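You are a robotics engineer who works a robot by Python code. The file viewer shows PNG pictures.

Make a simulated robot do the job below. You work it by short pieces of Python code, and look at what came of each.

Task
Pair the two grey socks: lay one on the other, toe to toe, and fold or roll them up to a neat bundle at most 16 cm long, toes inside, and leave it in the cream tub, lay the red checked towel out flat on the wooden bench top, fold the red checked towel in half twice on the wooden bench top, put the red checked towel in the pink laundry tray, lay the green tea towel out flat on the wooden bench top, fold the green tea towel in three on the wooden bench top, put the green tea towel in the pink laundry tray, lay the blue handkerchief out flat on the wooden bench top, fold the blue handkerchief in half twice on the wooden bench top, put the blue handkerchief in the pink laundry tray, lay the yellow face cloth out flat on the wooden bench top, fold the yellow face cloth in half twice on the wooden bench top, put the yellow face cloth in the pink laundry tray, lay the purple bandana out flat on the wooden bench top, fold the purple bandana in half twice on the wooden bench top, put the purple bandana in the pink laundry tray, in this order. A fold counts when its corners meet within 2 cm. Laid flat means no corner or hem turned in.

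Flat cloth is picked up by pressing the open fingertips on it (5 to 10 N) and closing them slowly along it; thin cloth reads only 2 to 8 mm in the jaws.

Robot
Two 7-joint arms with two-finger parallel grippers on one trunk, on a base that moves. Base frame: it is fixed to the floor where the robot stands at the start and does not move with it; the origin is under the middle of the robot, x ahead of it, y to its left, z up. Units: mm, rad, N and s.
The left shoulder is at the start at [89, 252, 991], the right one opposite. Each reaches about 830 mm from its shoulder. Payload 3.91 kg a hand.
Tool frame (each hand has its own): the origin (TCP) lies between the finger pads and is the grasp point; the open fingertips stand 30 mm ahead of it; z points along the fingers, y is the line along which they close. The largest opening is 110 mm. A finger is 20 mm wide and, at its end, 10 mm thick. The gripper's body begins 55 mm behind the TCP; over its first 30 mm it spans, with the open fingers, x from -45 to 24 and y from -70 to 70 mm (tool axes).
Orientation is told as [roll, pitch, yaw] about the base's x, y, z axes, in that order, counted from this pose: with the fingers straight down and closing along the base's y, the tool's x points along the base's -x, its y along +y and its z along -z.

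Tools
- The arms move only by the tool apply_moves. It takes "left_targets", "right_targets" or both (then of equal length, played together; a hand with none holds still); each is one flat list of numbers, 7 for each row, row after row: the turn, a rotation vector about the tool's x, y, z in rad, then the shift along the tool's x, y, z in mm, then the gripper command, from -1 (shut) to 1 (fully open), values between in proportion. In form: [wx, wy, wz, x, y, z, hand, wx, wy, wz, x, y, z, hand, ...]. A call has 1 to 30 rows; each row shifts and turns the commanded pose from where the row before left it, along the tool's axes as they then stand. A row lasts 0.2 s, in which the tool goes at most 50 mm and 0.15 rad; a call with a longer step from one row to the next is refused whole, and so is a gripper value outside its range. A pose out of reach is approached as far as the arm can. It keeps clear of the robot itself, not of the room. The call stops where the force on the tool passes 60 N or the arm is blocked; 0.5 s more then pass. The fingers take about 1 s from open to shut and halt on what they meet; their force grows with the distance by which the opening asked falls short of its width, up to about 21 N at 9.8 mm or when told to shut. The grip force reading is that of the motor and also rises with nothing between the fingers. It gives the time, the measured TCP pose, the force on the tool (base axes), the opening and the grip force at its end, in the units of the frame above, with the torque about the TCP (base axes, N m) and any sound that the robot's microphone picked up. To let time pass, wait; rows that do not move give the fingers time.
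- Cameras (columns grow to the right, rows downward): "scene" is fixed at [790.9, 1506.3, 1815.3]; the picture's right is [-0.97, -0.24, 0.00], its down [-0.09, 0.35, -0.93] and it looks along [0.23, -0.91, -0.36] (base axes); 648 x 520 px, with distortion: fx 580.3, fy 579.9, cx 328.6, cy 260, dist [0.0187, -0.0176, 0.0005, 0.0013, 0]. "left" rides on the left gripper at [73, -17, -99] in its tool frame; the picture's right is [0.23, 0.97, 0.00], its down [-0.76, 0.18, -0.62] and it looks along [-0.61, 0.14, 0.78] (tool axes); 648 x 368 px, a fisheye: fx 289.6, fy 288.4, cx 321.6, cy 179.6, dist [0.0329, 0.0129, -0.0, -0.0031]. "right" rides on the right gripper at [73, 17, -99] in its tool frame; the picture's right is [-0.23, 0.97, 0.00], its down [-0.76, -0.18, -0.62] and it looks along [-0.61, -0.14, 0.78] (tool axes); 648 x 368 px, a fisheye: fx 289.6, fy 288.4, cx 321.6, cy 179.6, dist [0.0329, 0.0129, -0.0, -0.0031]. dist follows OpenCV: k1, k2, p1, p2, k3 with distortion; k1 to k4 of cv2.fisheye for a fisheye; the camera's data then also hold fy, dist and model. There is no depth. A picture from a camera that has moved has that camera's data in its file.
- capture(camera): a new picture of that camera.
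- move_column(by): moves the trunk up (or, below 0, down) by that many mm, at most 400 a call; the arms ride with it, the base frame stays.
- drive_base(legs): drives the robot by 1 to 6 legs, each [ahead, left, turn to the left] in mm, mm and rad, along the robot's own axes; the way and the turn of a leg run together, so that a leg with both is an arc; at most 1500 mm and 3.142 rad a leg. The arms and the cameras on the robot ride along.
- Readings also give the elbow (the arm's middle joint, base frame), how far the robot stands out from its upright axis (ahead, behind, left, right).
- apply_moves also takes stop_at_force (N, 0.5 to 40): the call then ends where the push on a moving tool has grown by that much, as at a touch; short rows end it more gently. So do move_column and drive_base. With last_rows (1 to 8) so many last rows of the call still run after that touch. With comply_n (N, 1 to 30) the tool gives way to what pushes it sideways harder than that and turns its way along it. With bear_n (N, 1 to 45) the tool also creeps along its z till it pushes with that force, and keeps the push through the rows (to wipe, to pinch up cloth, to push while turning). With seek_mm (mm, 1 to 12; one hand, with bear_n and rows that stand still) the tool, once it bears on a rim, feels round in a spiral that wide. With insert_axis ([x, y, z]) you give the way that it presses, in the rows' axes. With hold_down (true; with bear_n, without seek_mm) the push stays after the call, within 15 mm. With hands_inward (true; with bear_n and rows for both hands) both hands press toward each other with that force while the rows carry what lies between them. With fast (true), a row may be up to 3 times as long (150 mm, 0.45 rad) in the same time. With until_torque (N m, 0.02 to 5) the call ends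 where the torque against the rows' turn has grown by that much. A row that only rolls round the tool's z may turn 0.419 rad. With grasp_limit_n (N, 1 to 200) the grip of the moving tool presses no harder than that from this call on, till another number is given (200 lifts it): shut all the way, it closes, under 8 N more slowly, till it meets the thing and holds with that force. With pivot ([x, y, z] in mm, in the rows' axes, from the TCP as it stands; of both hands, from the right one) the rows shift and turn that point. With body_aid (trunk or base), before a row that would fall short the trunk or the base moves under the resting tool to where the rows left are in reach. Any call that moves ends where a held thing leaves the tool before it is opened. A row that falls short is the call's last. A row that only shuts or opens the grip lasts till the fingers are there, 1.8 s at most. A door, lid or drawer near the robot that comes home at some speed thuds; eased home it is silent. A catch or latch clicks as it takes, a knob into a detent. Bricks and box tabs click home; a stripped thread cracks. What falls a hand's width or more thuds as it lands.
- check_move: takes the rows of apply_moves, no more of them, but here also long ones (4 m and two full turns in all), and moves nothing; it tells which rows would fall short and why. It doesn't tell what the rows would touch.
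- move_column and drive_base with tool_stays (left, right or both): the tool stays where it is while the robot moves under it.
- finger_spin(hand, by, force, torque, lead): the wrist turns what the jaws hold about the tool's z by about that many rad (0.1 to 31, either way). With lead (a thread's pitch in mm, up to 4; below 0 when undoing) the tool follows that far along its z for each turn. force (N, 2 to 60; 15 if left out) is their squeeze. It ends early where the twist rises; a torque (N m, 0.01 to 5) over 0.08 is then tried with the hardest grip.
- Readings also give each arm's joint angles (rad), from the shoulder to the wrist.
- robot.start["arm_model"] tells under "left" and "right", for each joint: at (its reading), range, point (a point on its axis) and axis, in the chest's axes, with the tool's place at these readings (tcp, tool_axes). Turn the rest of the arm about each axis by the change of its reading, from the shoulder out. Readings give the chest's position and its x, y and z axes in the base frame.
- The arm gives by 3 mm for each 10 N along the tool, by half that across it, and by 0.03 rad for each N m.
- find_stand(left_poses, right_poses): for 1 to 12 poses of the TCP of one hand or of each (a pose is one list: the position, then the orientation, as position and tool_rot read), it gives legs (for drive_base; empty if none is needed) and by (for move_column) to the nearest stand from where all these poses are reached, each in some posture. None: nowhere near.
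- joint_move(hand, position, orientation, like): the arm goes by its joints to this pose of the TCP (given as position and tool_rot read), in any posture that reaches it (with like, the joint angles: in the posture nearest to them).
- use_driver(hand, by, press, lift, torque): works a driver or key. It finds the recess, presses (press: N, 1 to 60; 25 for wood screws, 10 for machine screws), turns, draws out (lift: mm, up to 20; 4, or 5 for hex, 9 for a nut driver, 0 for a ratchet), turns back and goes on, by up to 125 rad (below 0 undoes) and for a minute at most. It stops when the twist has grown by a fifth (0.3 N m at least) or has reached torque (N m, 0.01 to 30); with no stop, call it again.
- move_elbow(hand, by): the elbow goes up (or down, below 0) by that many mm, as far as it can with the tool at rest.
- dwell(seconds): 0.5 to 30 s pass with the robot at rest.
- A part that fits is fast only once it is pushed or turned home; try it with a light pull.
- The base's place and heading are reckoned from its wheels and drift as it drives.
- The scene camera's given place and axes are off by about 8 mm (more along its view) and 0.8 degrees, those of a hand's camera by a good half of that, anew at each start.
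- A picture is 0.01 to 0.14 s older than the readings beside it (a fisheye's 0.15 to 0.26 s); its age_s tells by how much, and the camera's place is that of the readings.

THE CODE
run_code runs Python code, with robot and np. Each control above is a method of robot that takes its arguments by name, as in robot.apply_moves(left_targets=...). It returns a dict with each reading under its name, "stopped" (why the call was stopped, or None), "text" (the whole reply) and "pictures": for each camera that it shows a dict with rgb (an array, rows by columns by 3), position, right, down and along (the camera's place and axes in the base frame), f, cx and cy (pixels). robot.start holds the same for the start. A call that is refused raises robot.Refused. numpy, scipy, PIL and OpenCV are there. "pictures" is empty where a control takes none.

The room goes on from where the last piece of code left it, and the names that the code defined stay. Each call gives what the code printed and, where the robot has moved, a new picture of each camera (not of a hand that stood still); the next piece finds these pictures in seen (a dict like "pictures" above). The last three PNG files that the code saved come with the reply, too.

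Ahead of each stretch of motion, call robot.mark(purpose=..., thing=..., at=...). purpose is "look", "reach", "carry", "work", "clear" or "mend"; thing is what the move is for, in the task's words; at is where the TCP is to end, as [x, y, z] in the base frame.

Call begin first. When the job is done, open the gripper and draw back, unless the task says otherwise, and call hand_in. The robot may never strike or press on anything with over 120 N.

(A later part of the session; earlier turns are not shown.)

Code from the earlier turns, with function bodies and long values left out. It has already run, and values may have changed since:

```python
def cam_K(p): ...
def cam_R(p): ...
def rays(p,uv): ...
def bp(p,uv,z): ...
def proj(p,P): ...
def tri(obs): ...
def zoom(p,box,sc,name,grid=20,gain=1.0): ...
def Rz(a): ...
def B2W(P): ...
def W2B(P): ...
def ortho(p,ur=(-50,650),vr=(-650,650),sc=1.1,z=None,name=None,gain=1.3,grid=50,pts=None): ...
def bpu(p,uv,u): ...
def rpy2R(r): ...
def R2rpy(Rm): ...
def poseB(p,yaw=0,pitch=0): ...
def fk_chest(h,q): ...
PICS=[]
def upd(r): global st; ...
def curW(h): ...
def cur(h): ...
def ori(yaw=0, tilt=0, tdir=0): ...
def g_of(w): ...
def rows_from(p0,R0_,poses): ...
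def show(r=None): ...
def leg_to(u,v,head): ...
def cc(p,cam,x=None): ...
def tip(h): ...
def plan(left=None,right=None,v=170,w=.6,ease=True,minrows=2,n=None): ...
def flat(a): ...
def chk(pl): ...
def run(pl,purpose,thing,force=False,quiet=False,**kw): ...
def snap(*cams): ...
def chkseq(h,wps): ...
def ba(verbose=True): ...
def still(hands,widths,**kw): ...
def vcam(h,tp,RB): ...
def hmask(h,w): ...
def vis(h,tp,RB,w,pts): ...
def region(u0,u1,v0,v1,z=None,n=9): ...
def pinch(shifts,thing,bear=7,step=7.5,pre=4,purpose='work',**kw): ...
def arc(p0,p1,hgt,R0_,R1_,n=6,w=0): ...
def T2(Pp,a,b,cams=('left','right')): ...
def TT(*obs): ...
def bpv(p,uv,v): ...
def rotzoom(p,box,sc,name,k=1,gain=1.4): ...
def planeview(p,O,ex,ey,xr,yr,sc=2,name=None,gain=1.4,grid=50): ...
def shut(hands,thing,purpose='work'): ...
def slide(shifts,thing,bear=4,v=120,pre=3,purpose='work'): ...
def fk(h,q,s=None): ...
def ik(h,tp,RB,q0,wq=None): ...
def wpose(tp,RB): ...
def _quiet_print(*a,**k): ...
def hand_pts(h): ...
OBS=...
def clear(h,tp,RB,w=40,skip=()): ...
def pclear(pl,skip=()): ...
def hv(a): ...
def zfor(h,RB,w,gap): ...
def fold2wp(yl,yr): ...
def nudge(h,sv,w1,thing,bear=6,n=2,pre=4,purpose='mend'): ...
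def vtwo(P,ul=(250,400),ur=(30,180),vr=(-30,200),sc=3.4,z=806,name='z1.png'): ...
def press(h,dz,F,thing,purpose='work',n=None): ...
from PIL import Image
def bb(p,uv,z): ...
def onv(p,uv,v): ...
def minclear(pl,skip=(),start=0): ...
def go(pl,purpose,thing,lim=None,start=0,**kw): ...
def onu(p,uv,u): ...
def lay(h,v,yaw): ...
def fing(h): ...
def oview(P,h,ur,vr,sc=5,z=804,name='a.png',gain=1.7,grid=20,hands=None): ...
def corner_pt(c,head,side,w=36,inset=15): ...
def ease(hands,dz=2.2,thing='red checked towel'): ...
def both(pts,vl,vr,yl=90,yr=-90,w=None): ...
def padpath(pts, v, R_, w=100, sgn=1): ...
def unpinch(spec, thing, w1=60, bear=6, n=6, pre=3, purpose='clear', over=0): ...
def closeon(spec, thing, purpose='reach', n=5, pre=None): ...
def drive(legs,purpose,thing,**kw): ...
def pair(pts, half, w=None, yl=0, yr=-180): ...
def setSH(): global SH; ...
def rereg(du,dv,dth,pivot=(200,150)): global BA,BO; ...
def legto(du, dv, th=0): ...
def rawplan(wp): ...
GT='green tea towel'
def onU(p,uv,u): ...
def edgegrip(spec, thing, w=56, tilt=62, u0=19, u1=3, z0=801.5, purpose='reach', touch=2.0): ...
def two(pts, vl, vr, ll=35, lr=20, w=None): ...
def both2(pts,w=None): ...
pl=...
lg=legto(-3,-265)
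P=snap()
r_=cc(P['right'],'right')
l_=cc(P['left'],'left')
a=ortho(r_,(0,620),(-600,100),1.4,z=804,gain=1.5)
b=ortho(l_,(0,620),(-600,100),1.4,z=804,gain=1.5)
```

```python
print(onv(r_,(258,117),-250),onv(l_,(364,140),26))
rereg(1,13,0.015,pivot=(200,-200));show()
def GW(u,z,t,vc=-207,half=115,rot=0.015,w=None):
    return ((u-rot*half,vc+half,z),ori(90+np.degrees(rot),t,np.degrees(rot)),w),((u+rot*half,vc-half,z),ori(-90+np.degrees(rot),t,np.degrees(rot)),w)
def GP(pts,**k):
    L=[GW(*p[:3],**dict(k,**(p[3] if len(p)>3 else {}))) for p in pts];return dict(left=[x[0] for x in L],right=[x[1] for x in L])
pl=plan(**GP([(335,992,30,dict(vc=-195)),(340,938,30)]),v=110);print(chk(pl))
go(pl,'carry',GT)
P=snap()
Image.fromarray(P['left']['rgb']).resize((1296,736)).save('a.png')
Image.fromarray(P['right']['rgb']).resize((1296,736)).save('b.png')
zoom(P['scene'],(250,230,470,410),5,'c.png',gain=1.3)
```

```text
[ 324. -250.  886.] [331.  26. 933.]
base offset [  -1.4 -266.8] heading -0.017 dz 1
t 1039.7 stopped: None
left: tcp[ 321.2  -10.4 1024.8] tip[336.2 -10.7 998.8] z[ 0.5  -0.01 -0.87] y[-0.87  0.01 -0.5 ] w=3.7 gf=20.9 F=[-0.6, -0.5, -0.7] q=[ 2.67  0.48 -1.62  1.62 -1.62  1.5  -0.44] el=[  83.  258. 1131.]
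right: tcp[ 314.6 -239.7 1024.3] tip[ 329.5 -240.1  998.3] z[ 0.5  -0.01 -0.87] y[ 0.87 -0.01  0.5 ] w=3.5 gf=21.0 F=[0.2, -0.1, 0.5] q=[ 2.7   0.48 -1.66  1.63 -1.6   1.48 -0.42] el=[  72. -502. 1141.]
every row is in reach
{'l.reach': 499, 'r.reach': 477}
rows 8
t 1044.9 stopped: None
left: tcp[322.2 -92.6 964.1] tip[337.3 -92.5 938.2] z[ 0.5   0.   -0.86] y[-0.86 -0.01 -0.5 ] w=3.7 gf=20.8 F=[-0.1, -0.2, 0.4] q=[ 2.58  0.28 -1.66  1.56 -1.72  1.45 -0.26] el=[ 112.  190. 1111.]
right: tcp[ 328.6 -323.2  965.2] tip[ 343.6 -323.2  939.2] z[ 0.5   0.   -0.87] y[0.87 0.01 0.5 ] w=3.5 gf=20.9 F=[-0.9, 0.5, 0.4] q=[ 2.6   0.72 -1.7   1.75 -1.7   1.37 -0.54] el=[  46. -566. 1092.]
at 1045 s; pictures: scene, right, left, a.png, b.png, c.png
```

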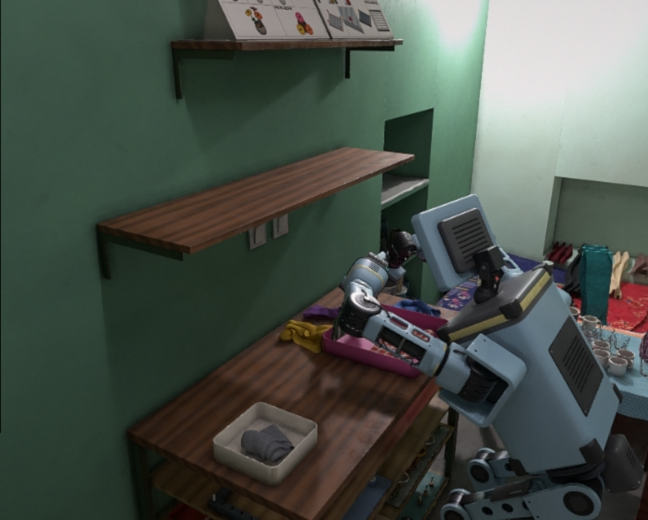

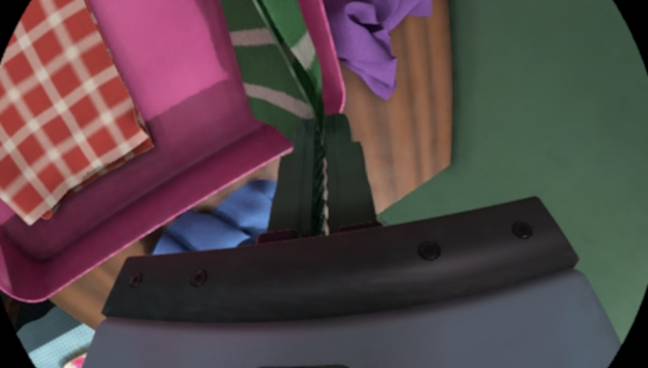

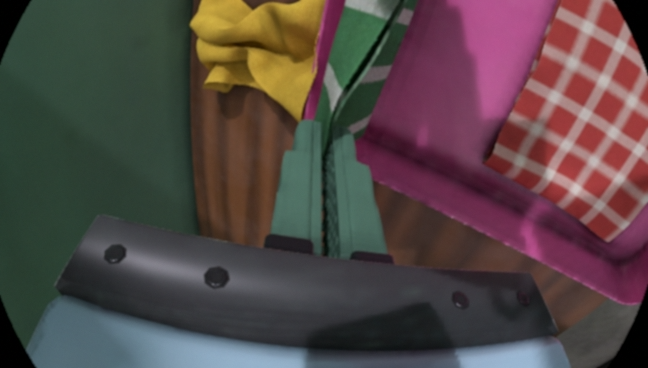

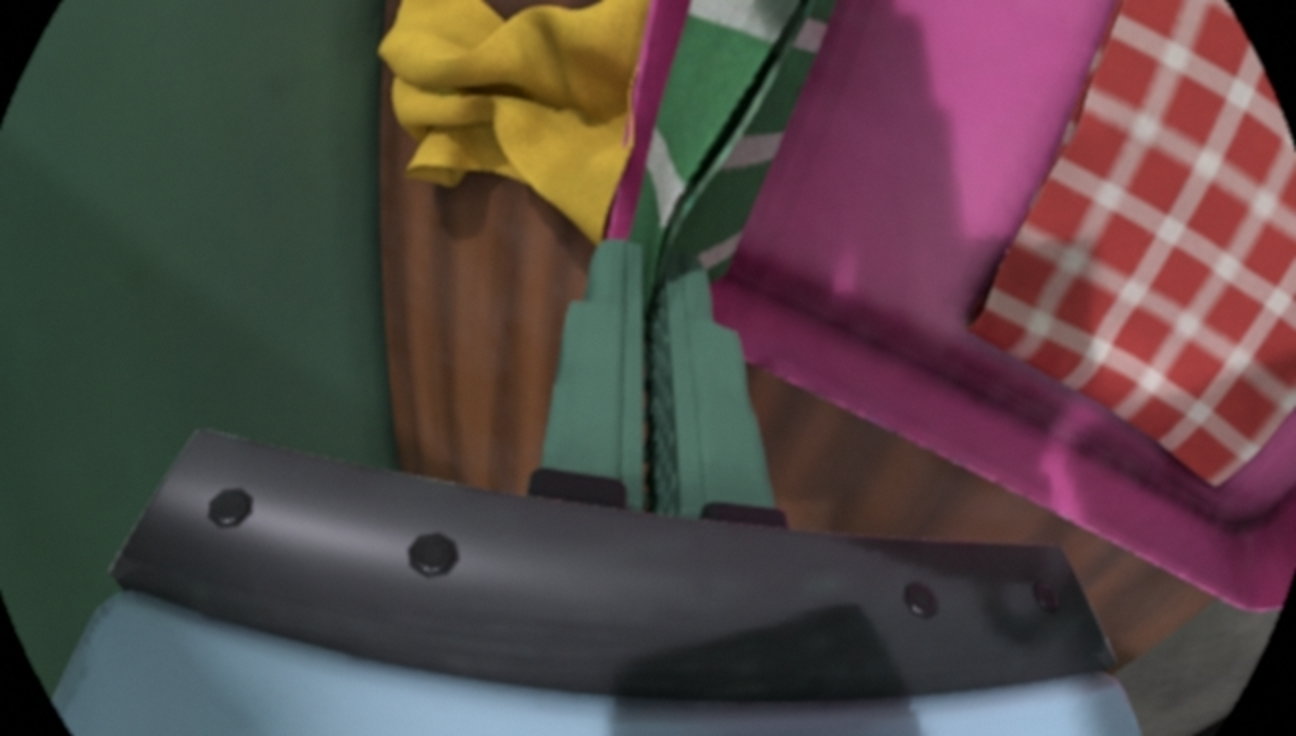

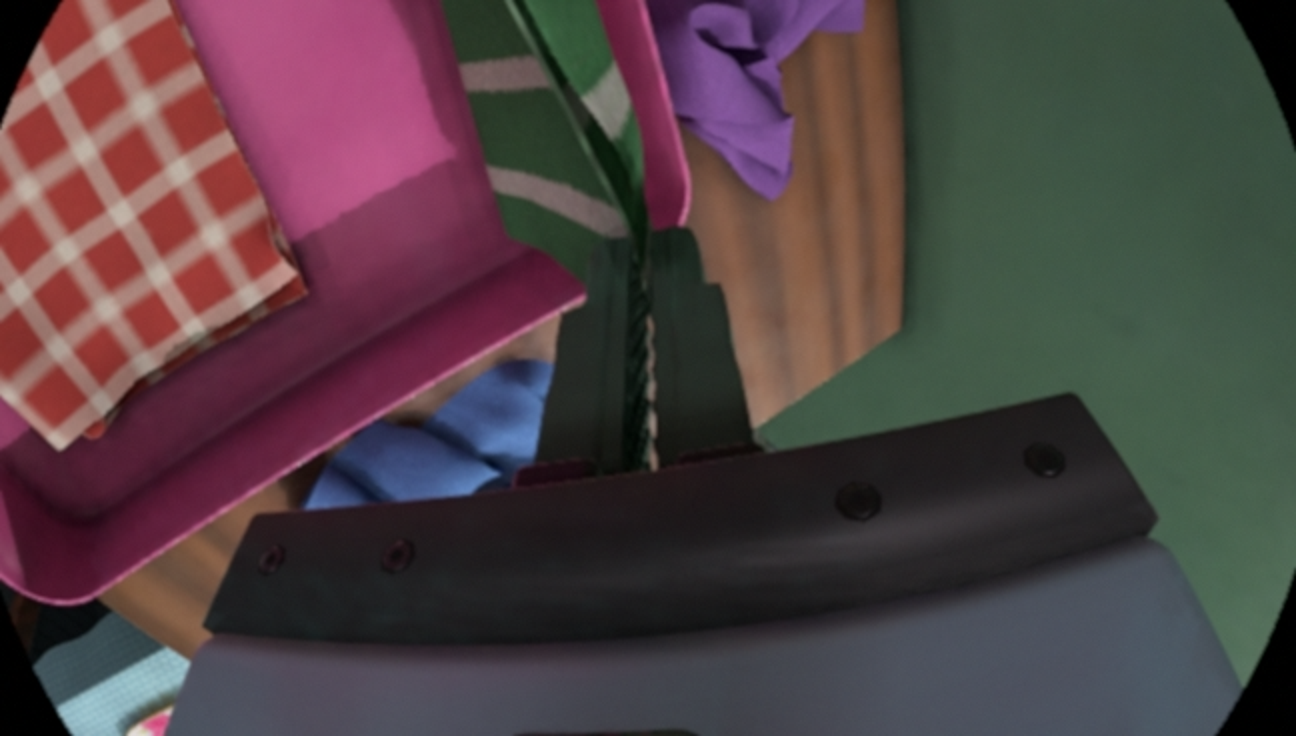

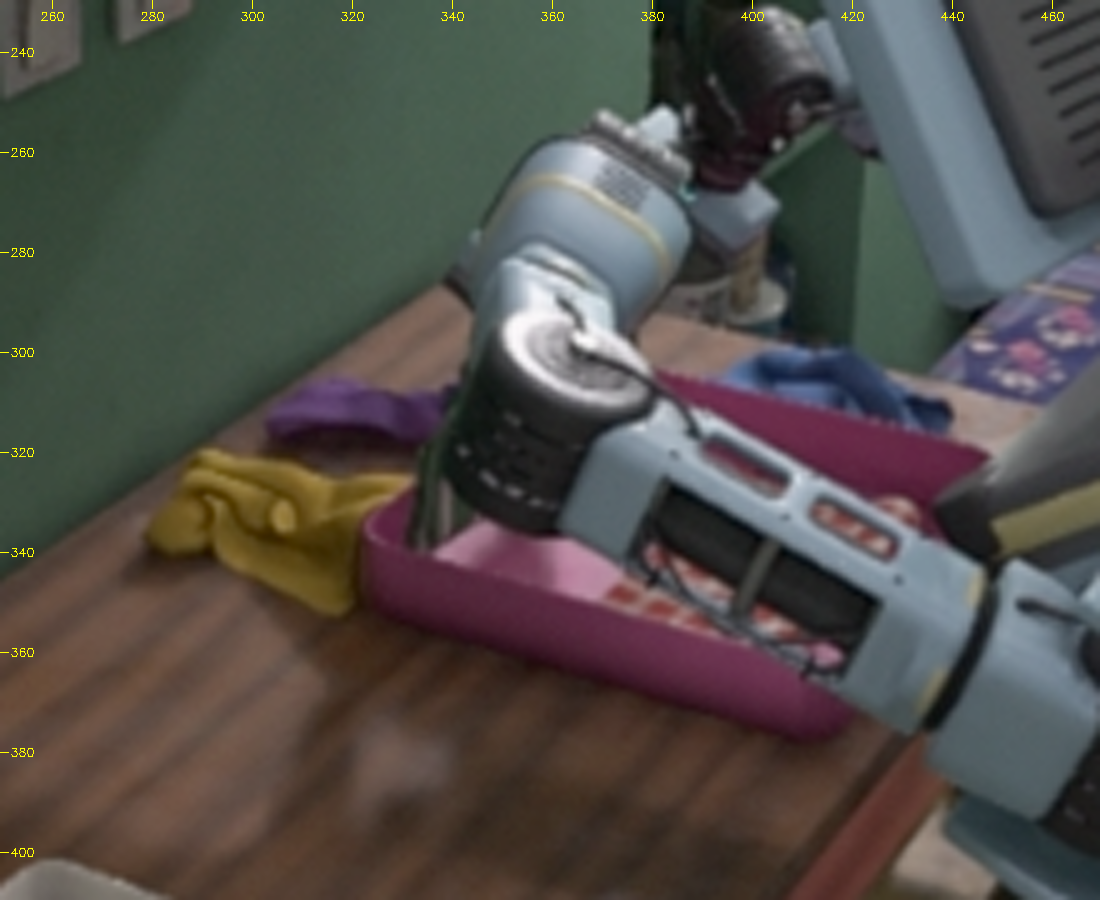

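```python
pl=rawplan(GP([(350,934,30),(360,929,30),(363,926,30),(310,912,33),(272,883,37),(252,850,41),(246,828,43),(245,823,44)]))
print(chk(pl))
go(pl,'carry',GT,fast=True)
P=snap()
Image.fromarray(P['left']['rgb']).resize((1296,736)).save('a.png')
Image.fromarray(P['right']['rgb']).resize((1296,736)).save('b.png')
zoom(P['scene'],(280,260,460,400),6,'c.png',gain=1.3)
```

```text
every row is in reach
{'l.bench': 35, 'l.trayN': 59, 'l.reach': 508, 'l.ftip': 15.1, 'l.trayL': -4, 'r.reach': 468, 'r.bench': 35, 'r.ftip': 15.1, 'r.trayR': 11}
Traceback (most recent call last):
  File "code411", line 3, in <module>
    go(pl,'carry',GT,fast=True)
    ~~^^^^^^^^^^^^^^^^^^^^^^^^^
  File "code257", line 14, in go
    if bad: raise RuntimeError(f'too close {bad}')
            ^^^^^^^^^^^^^^^^^^^^^^^^^^^^^^^^^^^^^^
RuntimeError: too close [(('left', 'trayL'), -4)]
at 1045 s; pictures: scene
```

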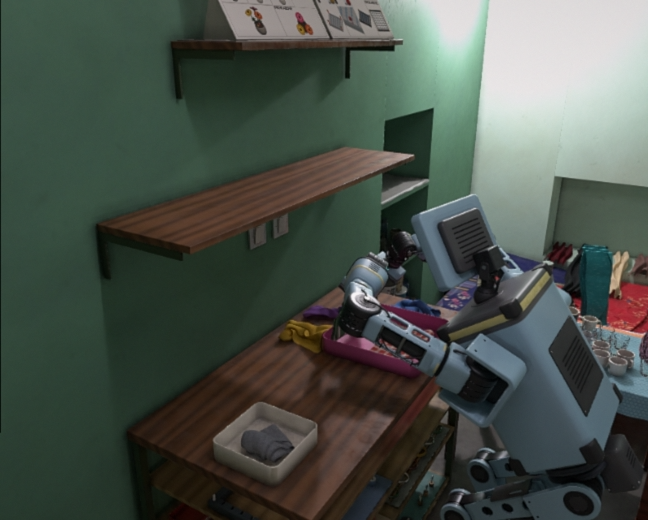

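```python
r_=cc(P['right'],'right');l_=cc(P['left'],'left')
print('left rim',[bb(l_,q,858) for q in((380,182),(450,213),(560,270),(620,299))])
print('right rim',[bb(r_,q,858) for q in((290,150),(200,203),(100,268),(40,301))])
print('far rim',[bb(r_,q,858) for q in((343,100),(325,10))],[bb(l_,q,858) for q in((326,10),(306,115))])
for t in(30,34,38,44):
  for vc in(-207,-212):
    pl=rawplan(GP([(245,823,t)],vc=vc));print(t,vc,minclear(pl))
```

```text
left rim [array([312., -34., 858.]), array([251., -40., 858.]), array([141., -44., 858.]), array([ 66., -50., 858.])]
right rim [array([ 345., -372.,  858.]), array([ 260., -378.,  858.]), array([ 153., -386.,  858.]), array([  75., -385.,  858.])]
far rim [array([ 403., -350.,  858.]), array([ 404., -274.,  858.])] [array([ 394., -146.,  858.]), array([390., -60., 858.])]
30 -207 {('left', 'reach'): 392, ('left', 'trayL'): 3, ('left', 'ftip'): 17.0, ('right', 'trayR'): 12, ('right', 'reach'): 335, ('right', 'ftip'): 17.0}
30 -212 {('left', 'reach'): 395, ('left', 'trayL'): 3, ('left', 'ftip'): 17.0, ('right', 'trayR'): 7, ('right', 'reach'): 334, ('right', 'ftip'): 17.0}
34 -207 {('left', 'trayL'): -4, ('left', 'reach'): 381, ('left', 'bench'): 53, ('left', 'ftip'): 16.4, ('right', 'trayR'): 11, ('right', 'bench'): 53, ('right', 'ftip'): 16.4, ('right', 'reach'): 322}
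34 -212 {('left', 'trayL'): 0, ('left', 'reach'): 384, ('left', 'bench'): 53, ('left', 'ftip'): 16.4, ('right', 'trayR'): 6, ('right', 'bench'): 53, ('right', 'ftip'): 16.4, ('right', 'reach'): 321}
38 -207 {('left', 'trayL'): -4, ('left', 'reach'): 371, ('left', 'bench'): 46, ('left', 'ftip'): 15.8, ('right', 'trayR'): 11, ('right', 'bench'): 46, ('right', 'ftip'): 15.8, ('right', 'reach'): 309}
38 -212 {('left', 'trayL'): -1, ('left', 'reach'): 374, ('left', 'bench'): 46, ('left', 'ftip'): 15.8, ('right', 'trayR'): 6, ('right', 'bench'): 46, ('right', 'ftip'): 15.8, ('right', 'reach'): 309}
44 -207 {('left', 'bench'): 35, ('left', 'reach'): 357, ('left', 'ftip'): 15.1, ('left', 'trayN'): 59, ('left', 'trayL'): -4, ('right', 'trayR'): 11, ('right', 'bench'): 35, ('right', 'ftip'): 15.1, ('right', 'reach'): 292}
44 -212 {('left', 'bench'): 35, ('left', 'reach'): 361, ('left', 'ftip'): 15.1, ('left', 'trayN'): 59, ('left', 'trayL'): -1, ('right', 'trayR'): 6, ('right', 'bench'): 35, ('right', 'ftip'): 15.1, ('right', 'reach'): 291}
at 1045 s; pictures: none, as the robot has not moved
```

```python
OBS['trayL']=((33,-48,0),(390,-36,859));OBS['trayR']=((33,-392,0),(400,-379,859));OBS['trayF']=((388,-392,0),(405,-46,859))
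pl=rawplan(GP([(352,934,29),(364,929,28),(368,926,28),(316,912,28),(279,883,28),(259,850,28),(253,828,28),(252,822,28)],vc=-209,rot=0.03))
print(chk(pl))
go(pl,'carry',GT,fast=True)
P=snap()
Image.fromarray(P['left']['rgb']).resize((1296,736)).save('a.png')
Image.fromarray(P['right']['rgb']).resize((1296,736)).save('b.png')
zoom(P['scene'],(280,260,460,400),6,'c.png',gain=1.3)
```

```text
every row is in reach
{'l.reach': 519, 'l.ftip': 16.3, 'l.trayL': 7, 'r.reach': 482, 'r.ftip': 16.3, 'r.trayR': 9}
rows 8
t 1047.2 stopped: None
left: tcp[234.7 -92.4 848.2] tip[248.7 -91.9 821.7] z[ 0.47  0.02 -0.88] y[-0.88 -0.03 -0.47] w=3.7 gf=20.8 F=[0.2, 1.2, 1.1] q=[ 2.47  0.31 -1.78  1.94 -1.87  1.41  0.14] el=[ 125.  208. 1074.]
right: tcp[ 239.1 -323.6  847.5] tip[ 253.2 -323.   821. ] z[ 0.47  0.02 -0.88] y[0.88 0.03 0.47] w=3.5 gf=21.1 F=[-0.7, 0.5, 1.8] q=[ 2.47  0.87 -1.81  2.17 -1.92  1.3  -0.25] el=[  29. -608. 1051.]
at 1047 s; pictures: scene, right, left, a.png, b.png, c.png
```

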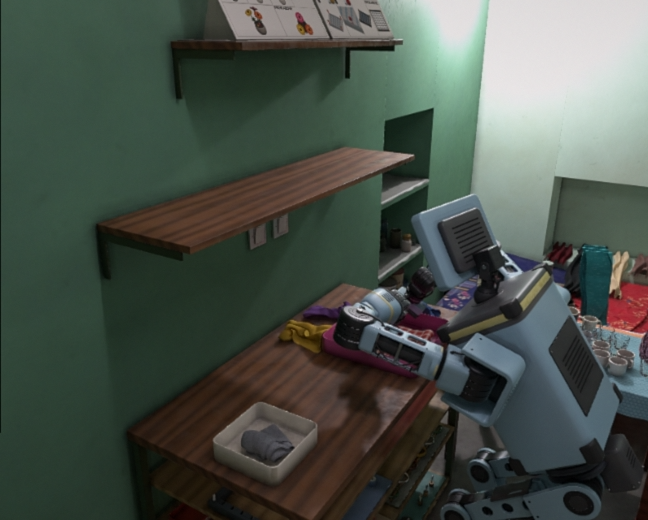

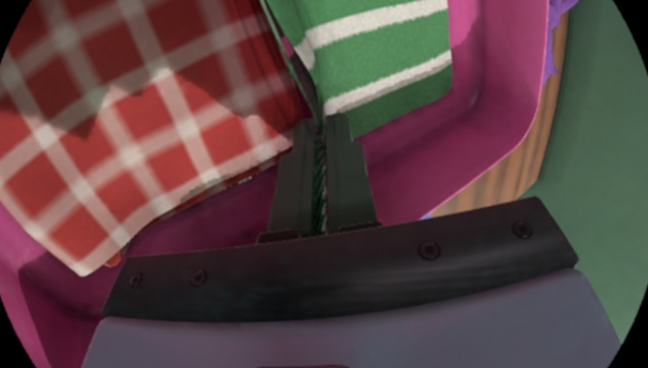

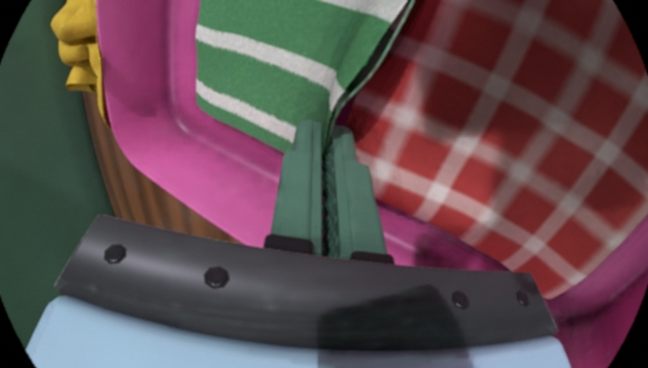

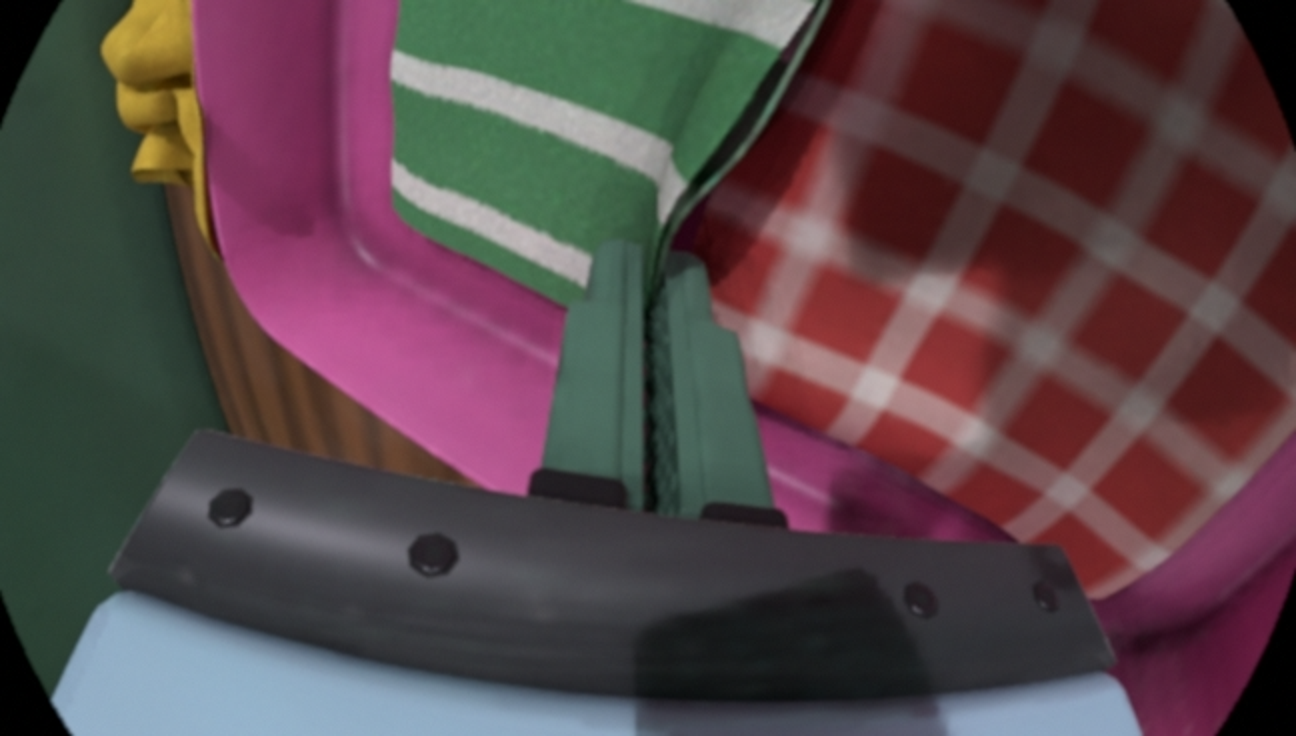

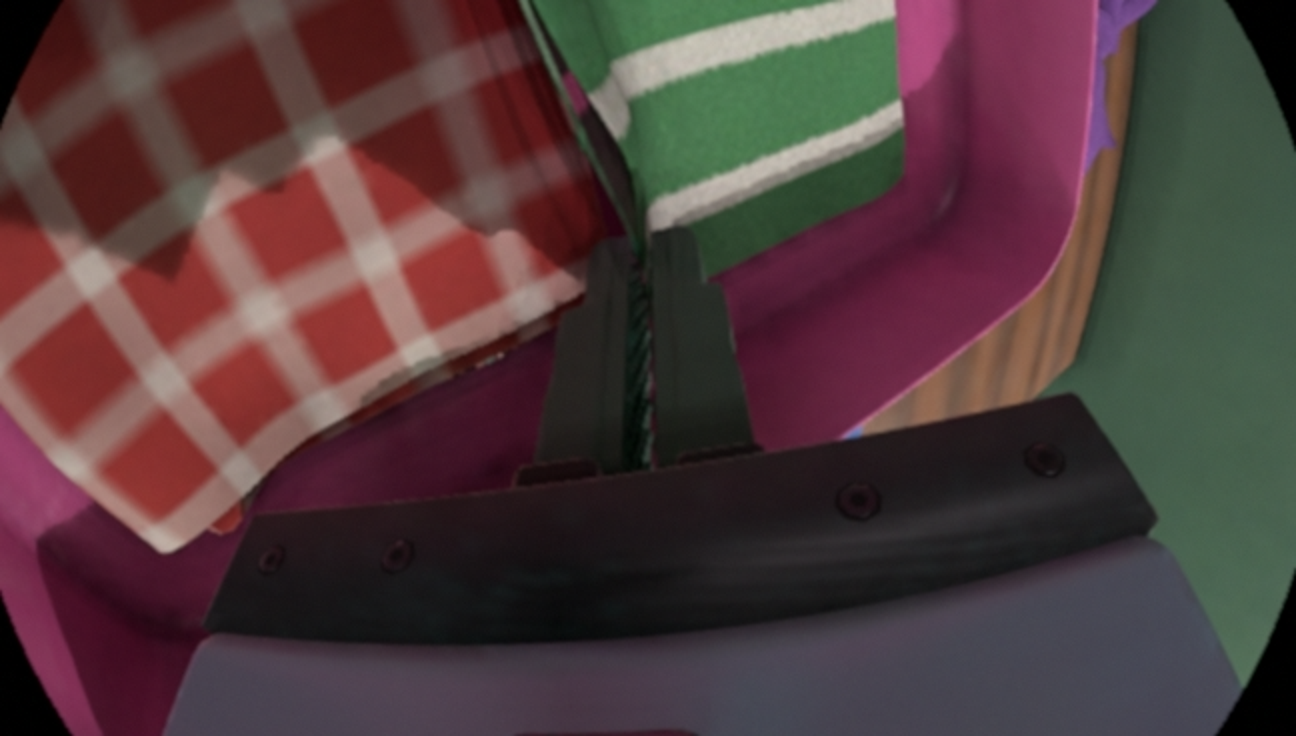

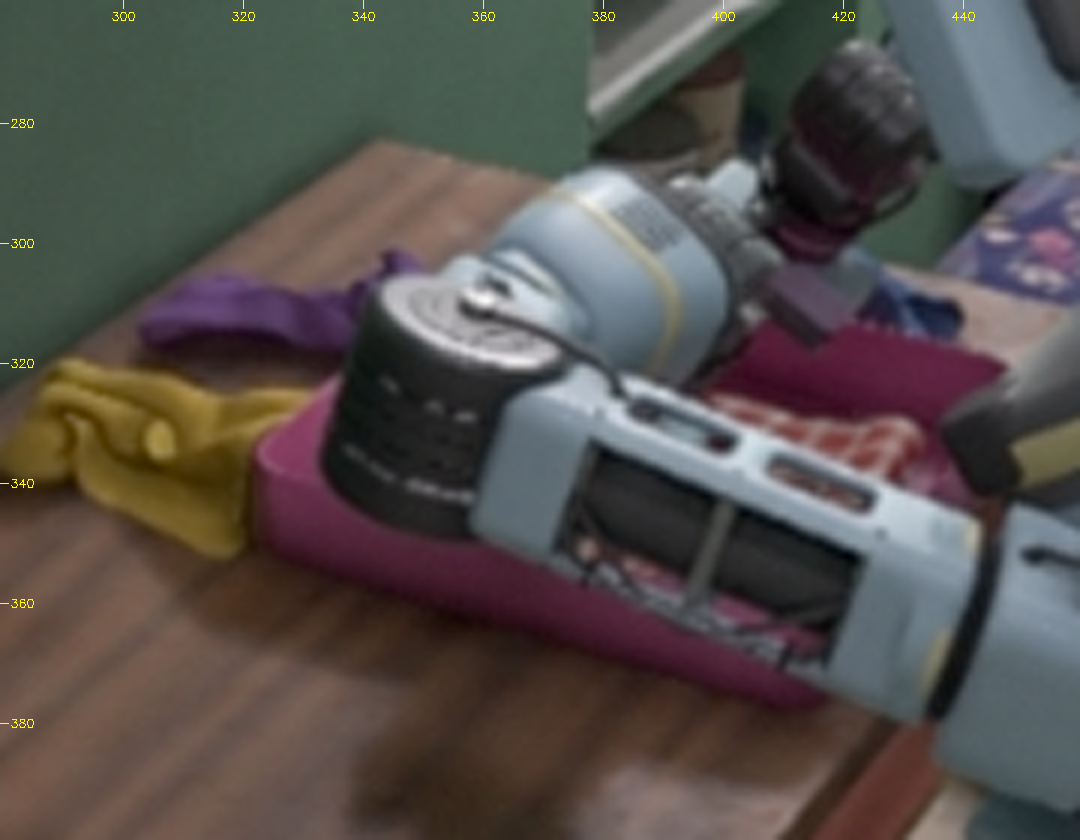

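```python
r_=cc(P['right'],'right');l_=cc(P['left'],'left')
print(bb(l_,(198,107),811),bb(r_,(452,92),811))
pl=plan(**GP([(248,825,28,dict(w=18)),(236,829,28,dict(w=32)),(224,850,27,dict(w=34)),(222,930,22,dict(w=34))],vc=-209,rot=0.03),v=90)
print(chk(pl))
go(pl,'clear',GT)
P=snap()
Image.fromarray(P['left']['rgb']).resize((1296,736)).save('a.png')
Image.fromarray(P['right']['rgb']).resize((1296,736)).save('b.png')
```

```text
[350. -67. 811.] [ 363. -338.  811.]
every row is in reach
{'l.reach': 420, 'l.ftip': 15.1, 'l.trayL': 7, 'r.reach': 369, 'r.ftip': 15.1, 'r.trayR': 9}
rows 9
t 1049.6 stopped: None
left: tcp[206.8 -97.2 957.4] tip[218.1 -96.7 929.6] z[ 0.37  0.02 -0.93] y[-0.93 -0.02 -0.37] w=33.5 gf=0.1 F=[0.4, -0.2, 0.5] q=[ 2.62  0.32 -1.6   1.87 -1.54  1.56  0.01] el=[ 103.  204. 1130.]
right: tcp[ 216.4 -325.6  957.2] tip[ 227.6 -325.2  929.4] z[ 0.38  0.01 -0.93] y[0.93 0.03 0.38] w=33.8 gf=0.1 F=[-0.4, -0.1, 0.2] q=[ 2.61  0.86 -1.61  2.09 -1.56  1.53 -0.39] el=[  18. -604. 1089.]
at 1050 s; pictures: scene, right, left, a.png, b.png
```

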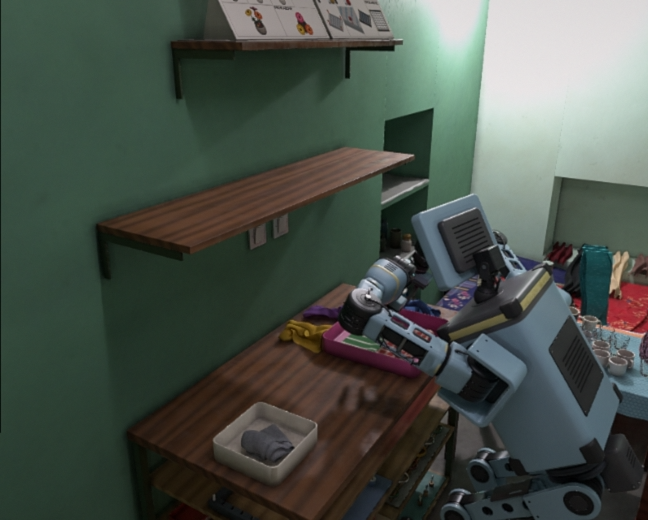

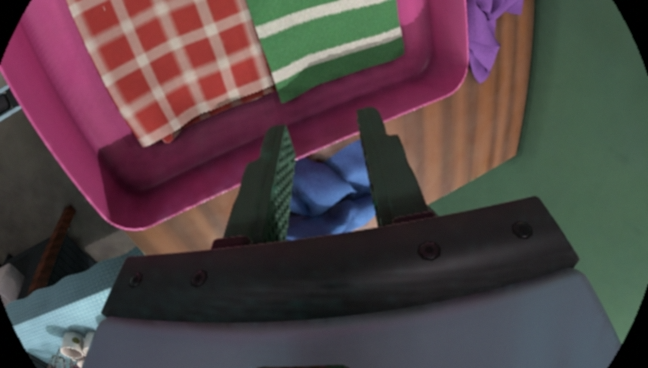

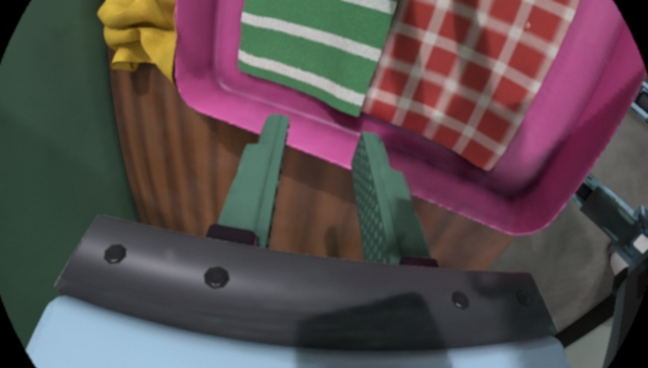

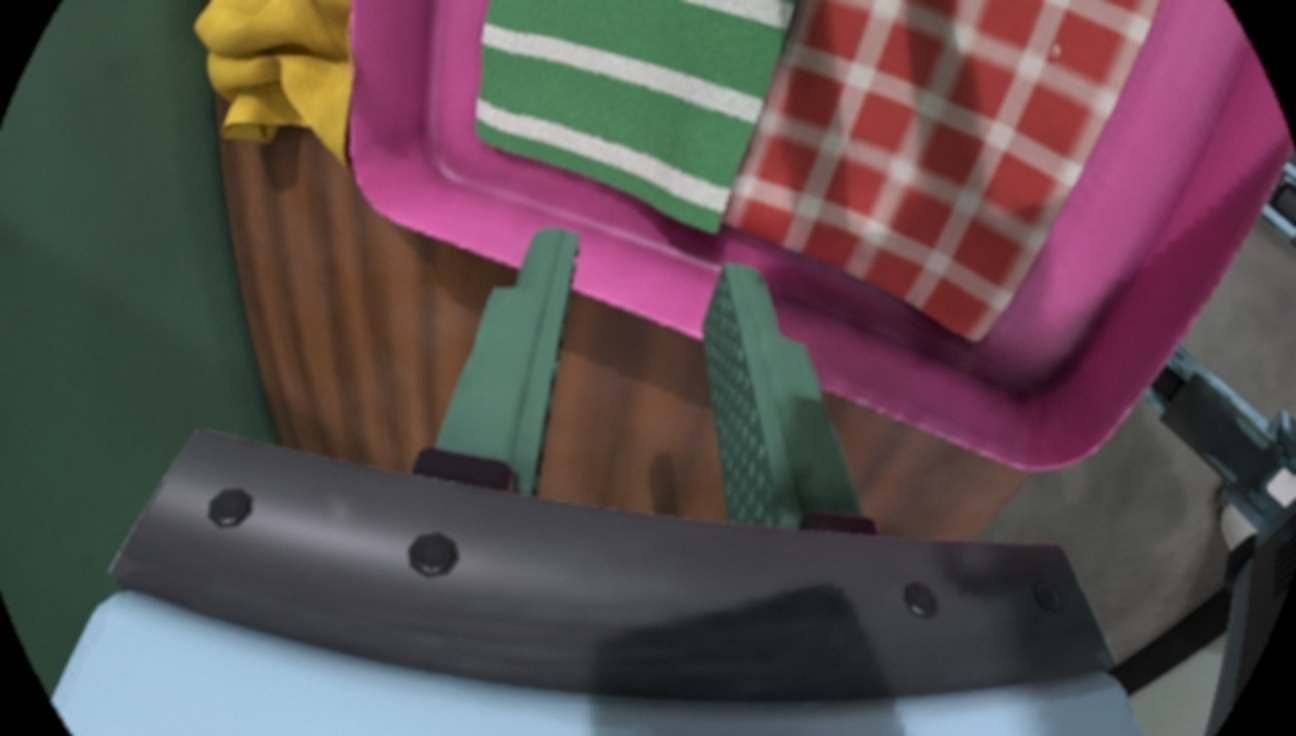

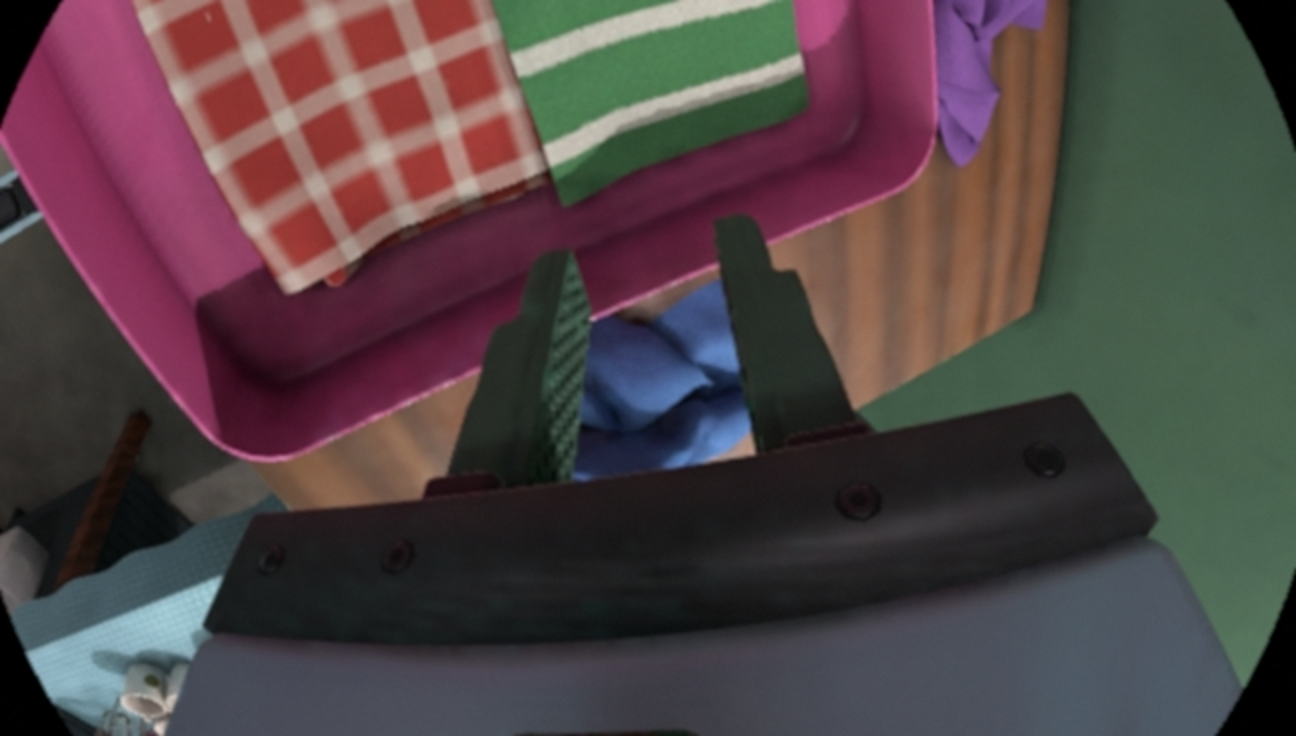

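```python
r_=cc(P['right'],'right');l_=cc(P['left'],'left')
print('green',bb(l_,(239,69),811),bb(l_,(359,116),814),bb(r_,(404,55),811),bb(r_,(282,103),814))
zoom(P['left'],(220,0,420,140),6,'a.png',gain=1.6);zoom(P['right'],(230,0,430,140),6,'b.png',gain=1.9)
print(len(PICS))
```

```text
green [351. -67. 811.] [220. -66. 814.] [ 364. -336.  811.] [ 230. -345.  814.]
280
at 1050 s; pictures: a.png, b.png
```

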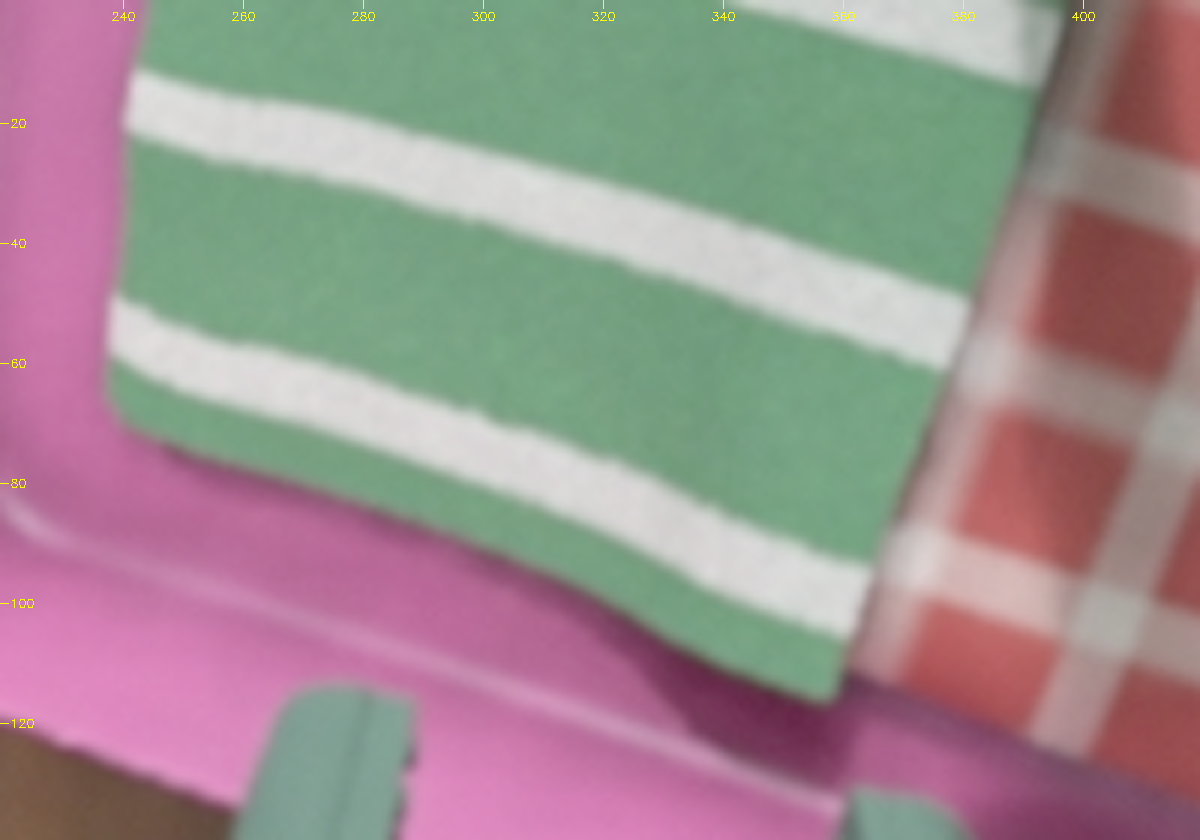

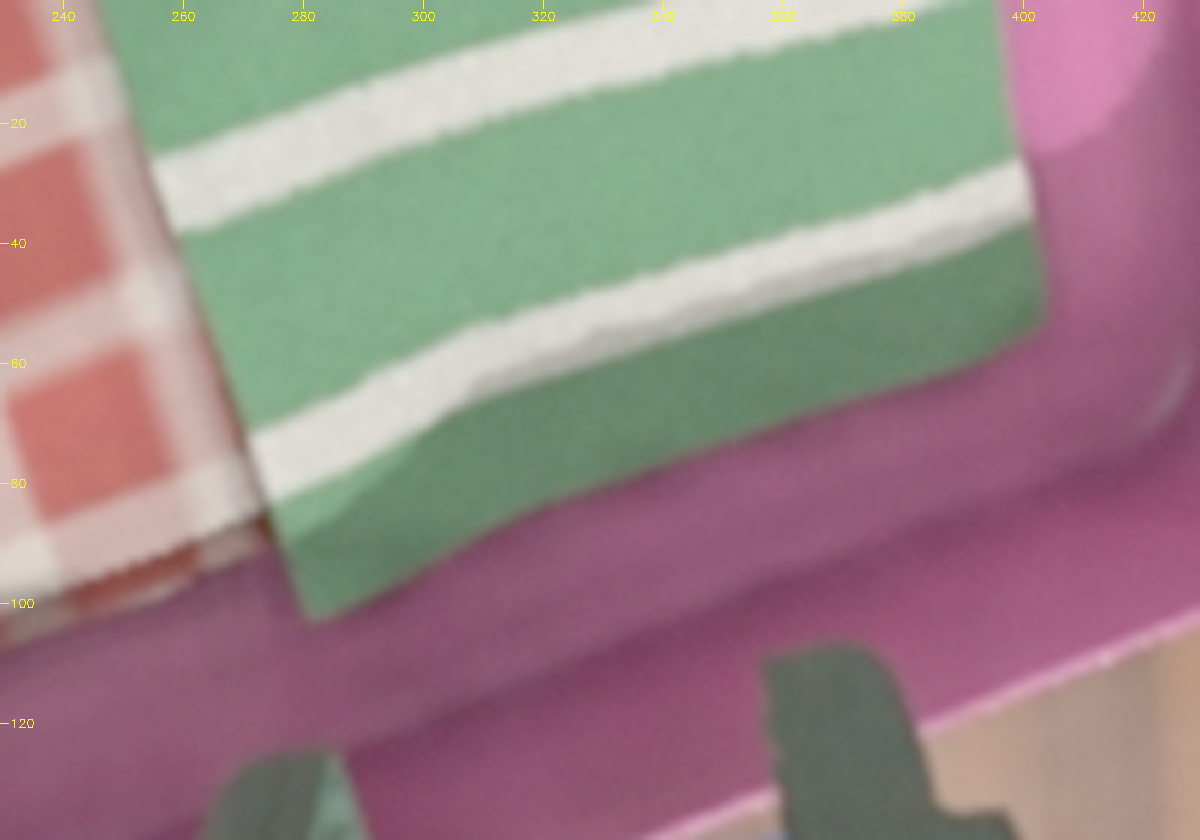

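```python
zoom(P['scene'],(360,230,648,470),4,'a.png',gain=1.3)
# earlier right-camera pictures that show the blue cloth
def bluefrac(im):
    im=im.astype(int);m=(im[...,2]>im[...,0]+45)&(im[...,2]>im[...,1]+25)&(im[...,1]>im[...,0]+10);m[250:]=0;return m.sum()
L=[(bluefrac(p['right']['rgb']),i) for i,(p,s) in enumerate(PICS) if 'right' in p and i>150]
L.sort(reverse=True);print(L[:10])
ims=[PICS[i][0]['right']['rgb'] for _,i in L[:4]]
Image.fromarray(np.vstack([np.hstack(ims[:2]),np.hstack(ims[2:])])).save('b.png')
```

```text
[(np.int64(17025), 242), (np.int64(16381), 243), (np.int64(11677), 166), (np.int64(9765), 164), (np.int64(9674), 165), (np.int64(5782), 161), (np.int64(4273), 159), (np.int64(3640), 235), (np.int64(3284), 247), (np.int64(3246), 240)]
at 1050 s; pictures: a.png, b.png
```

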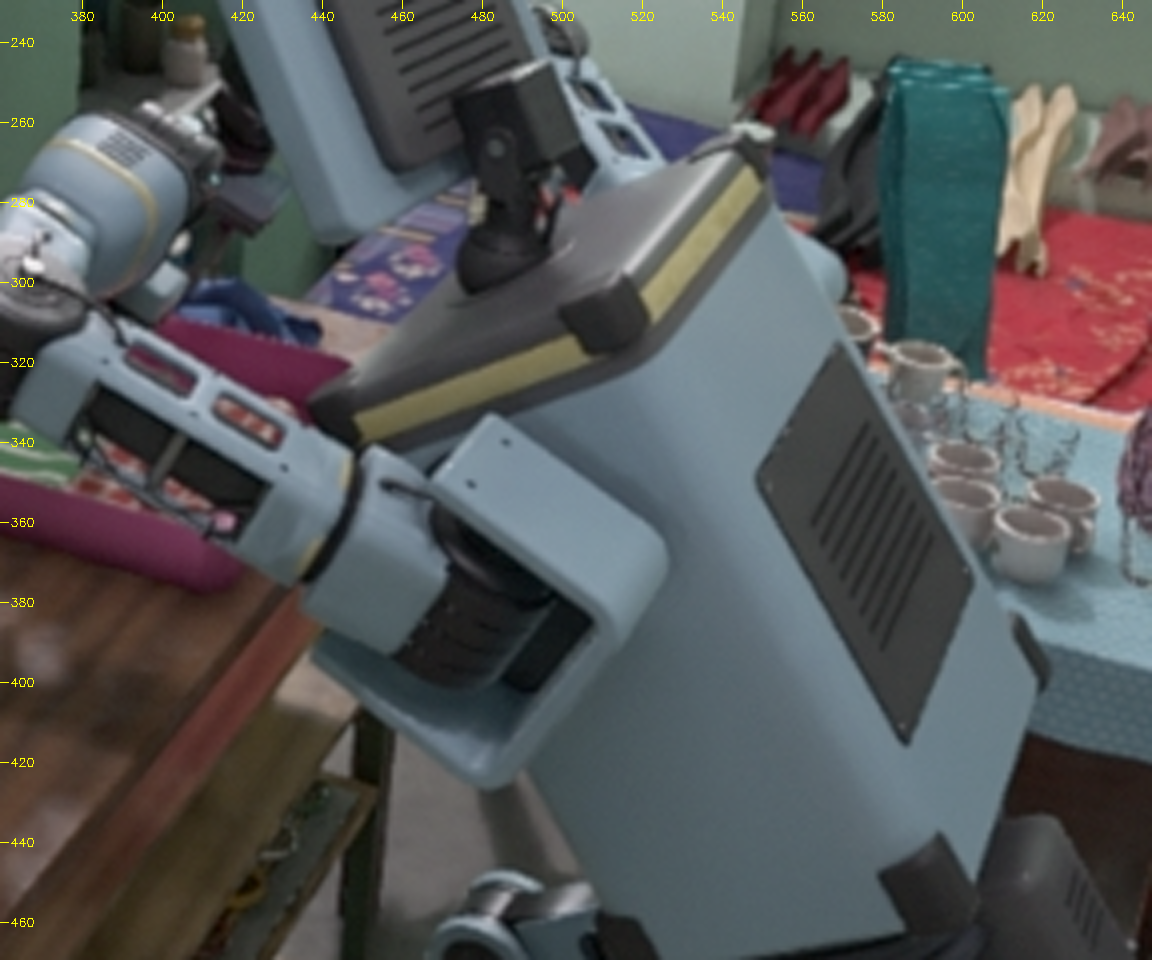

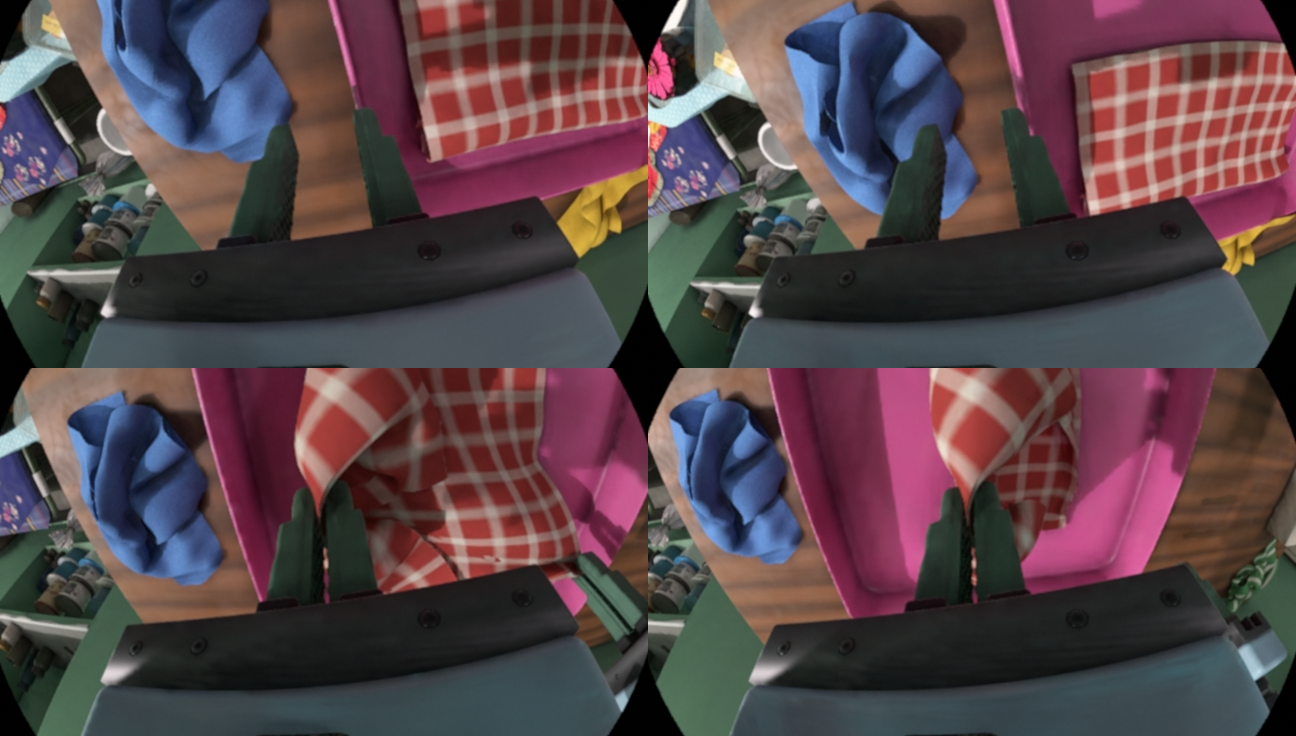

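```python
zoom(PICS[243][0]['right'],(110,0,360,230),4,'a.png',gain=1.5)
zoom(PICS[166][0]['right'],(40,0,260,230),4,'b.png',gain=1.5)
zoom(PICS[242][0]['right'],(80,0,320,180),4,'c.png',gain=1.5)
for i in(166,164,165,242,243):
    s=PICS[i][1];print(i,s['time_s'],W2B(np.array(PICS[i][0]['right']['position'])).round(),s['robot x, y, heading'])
print(bb(cc(PICS[243][0]['right'],'right'),(204,3),803),bb(cc(PICS[166][0]['right'],'right'),(123,23),803))
```

```text
166 612.2 [ 112. -349. 1009.] [606.7, -3.3, -0.278]
164 605.3 [ 112. -311. 1053.] [606.7, -3.3, -0.278]
165 610.3 [ 111. -311. 1053.] [606.7, -3.3, -0.278]
242 879.3 [ 212. -394. 1002.] [593.0, -42.6, -0.26]
243 880.6 [ 135. -408. 1000.] [593.0, -42.6, -0.26]
[ 126. -486.  803.] [ 111. -500.  803.]
at 1050 s; pictures: a.png, b.png, c.png
```

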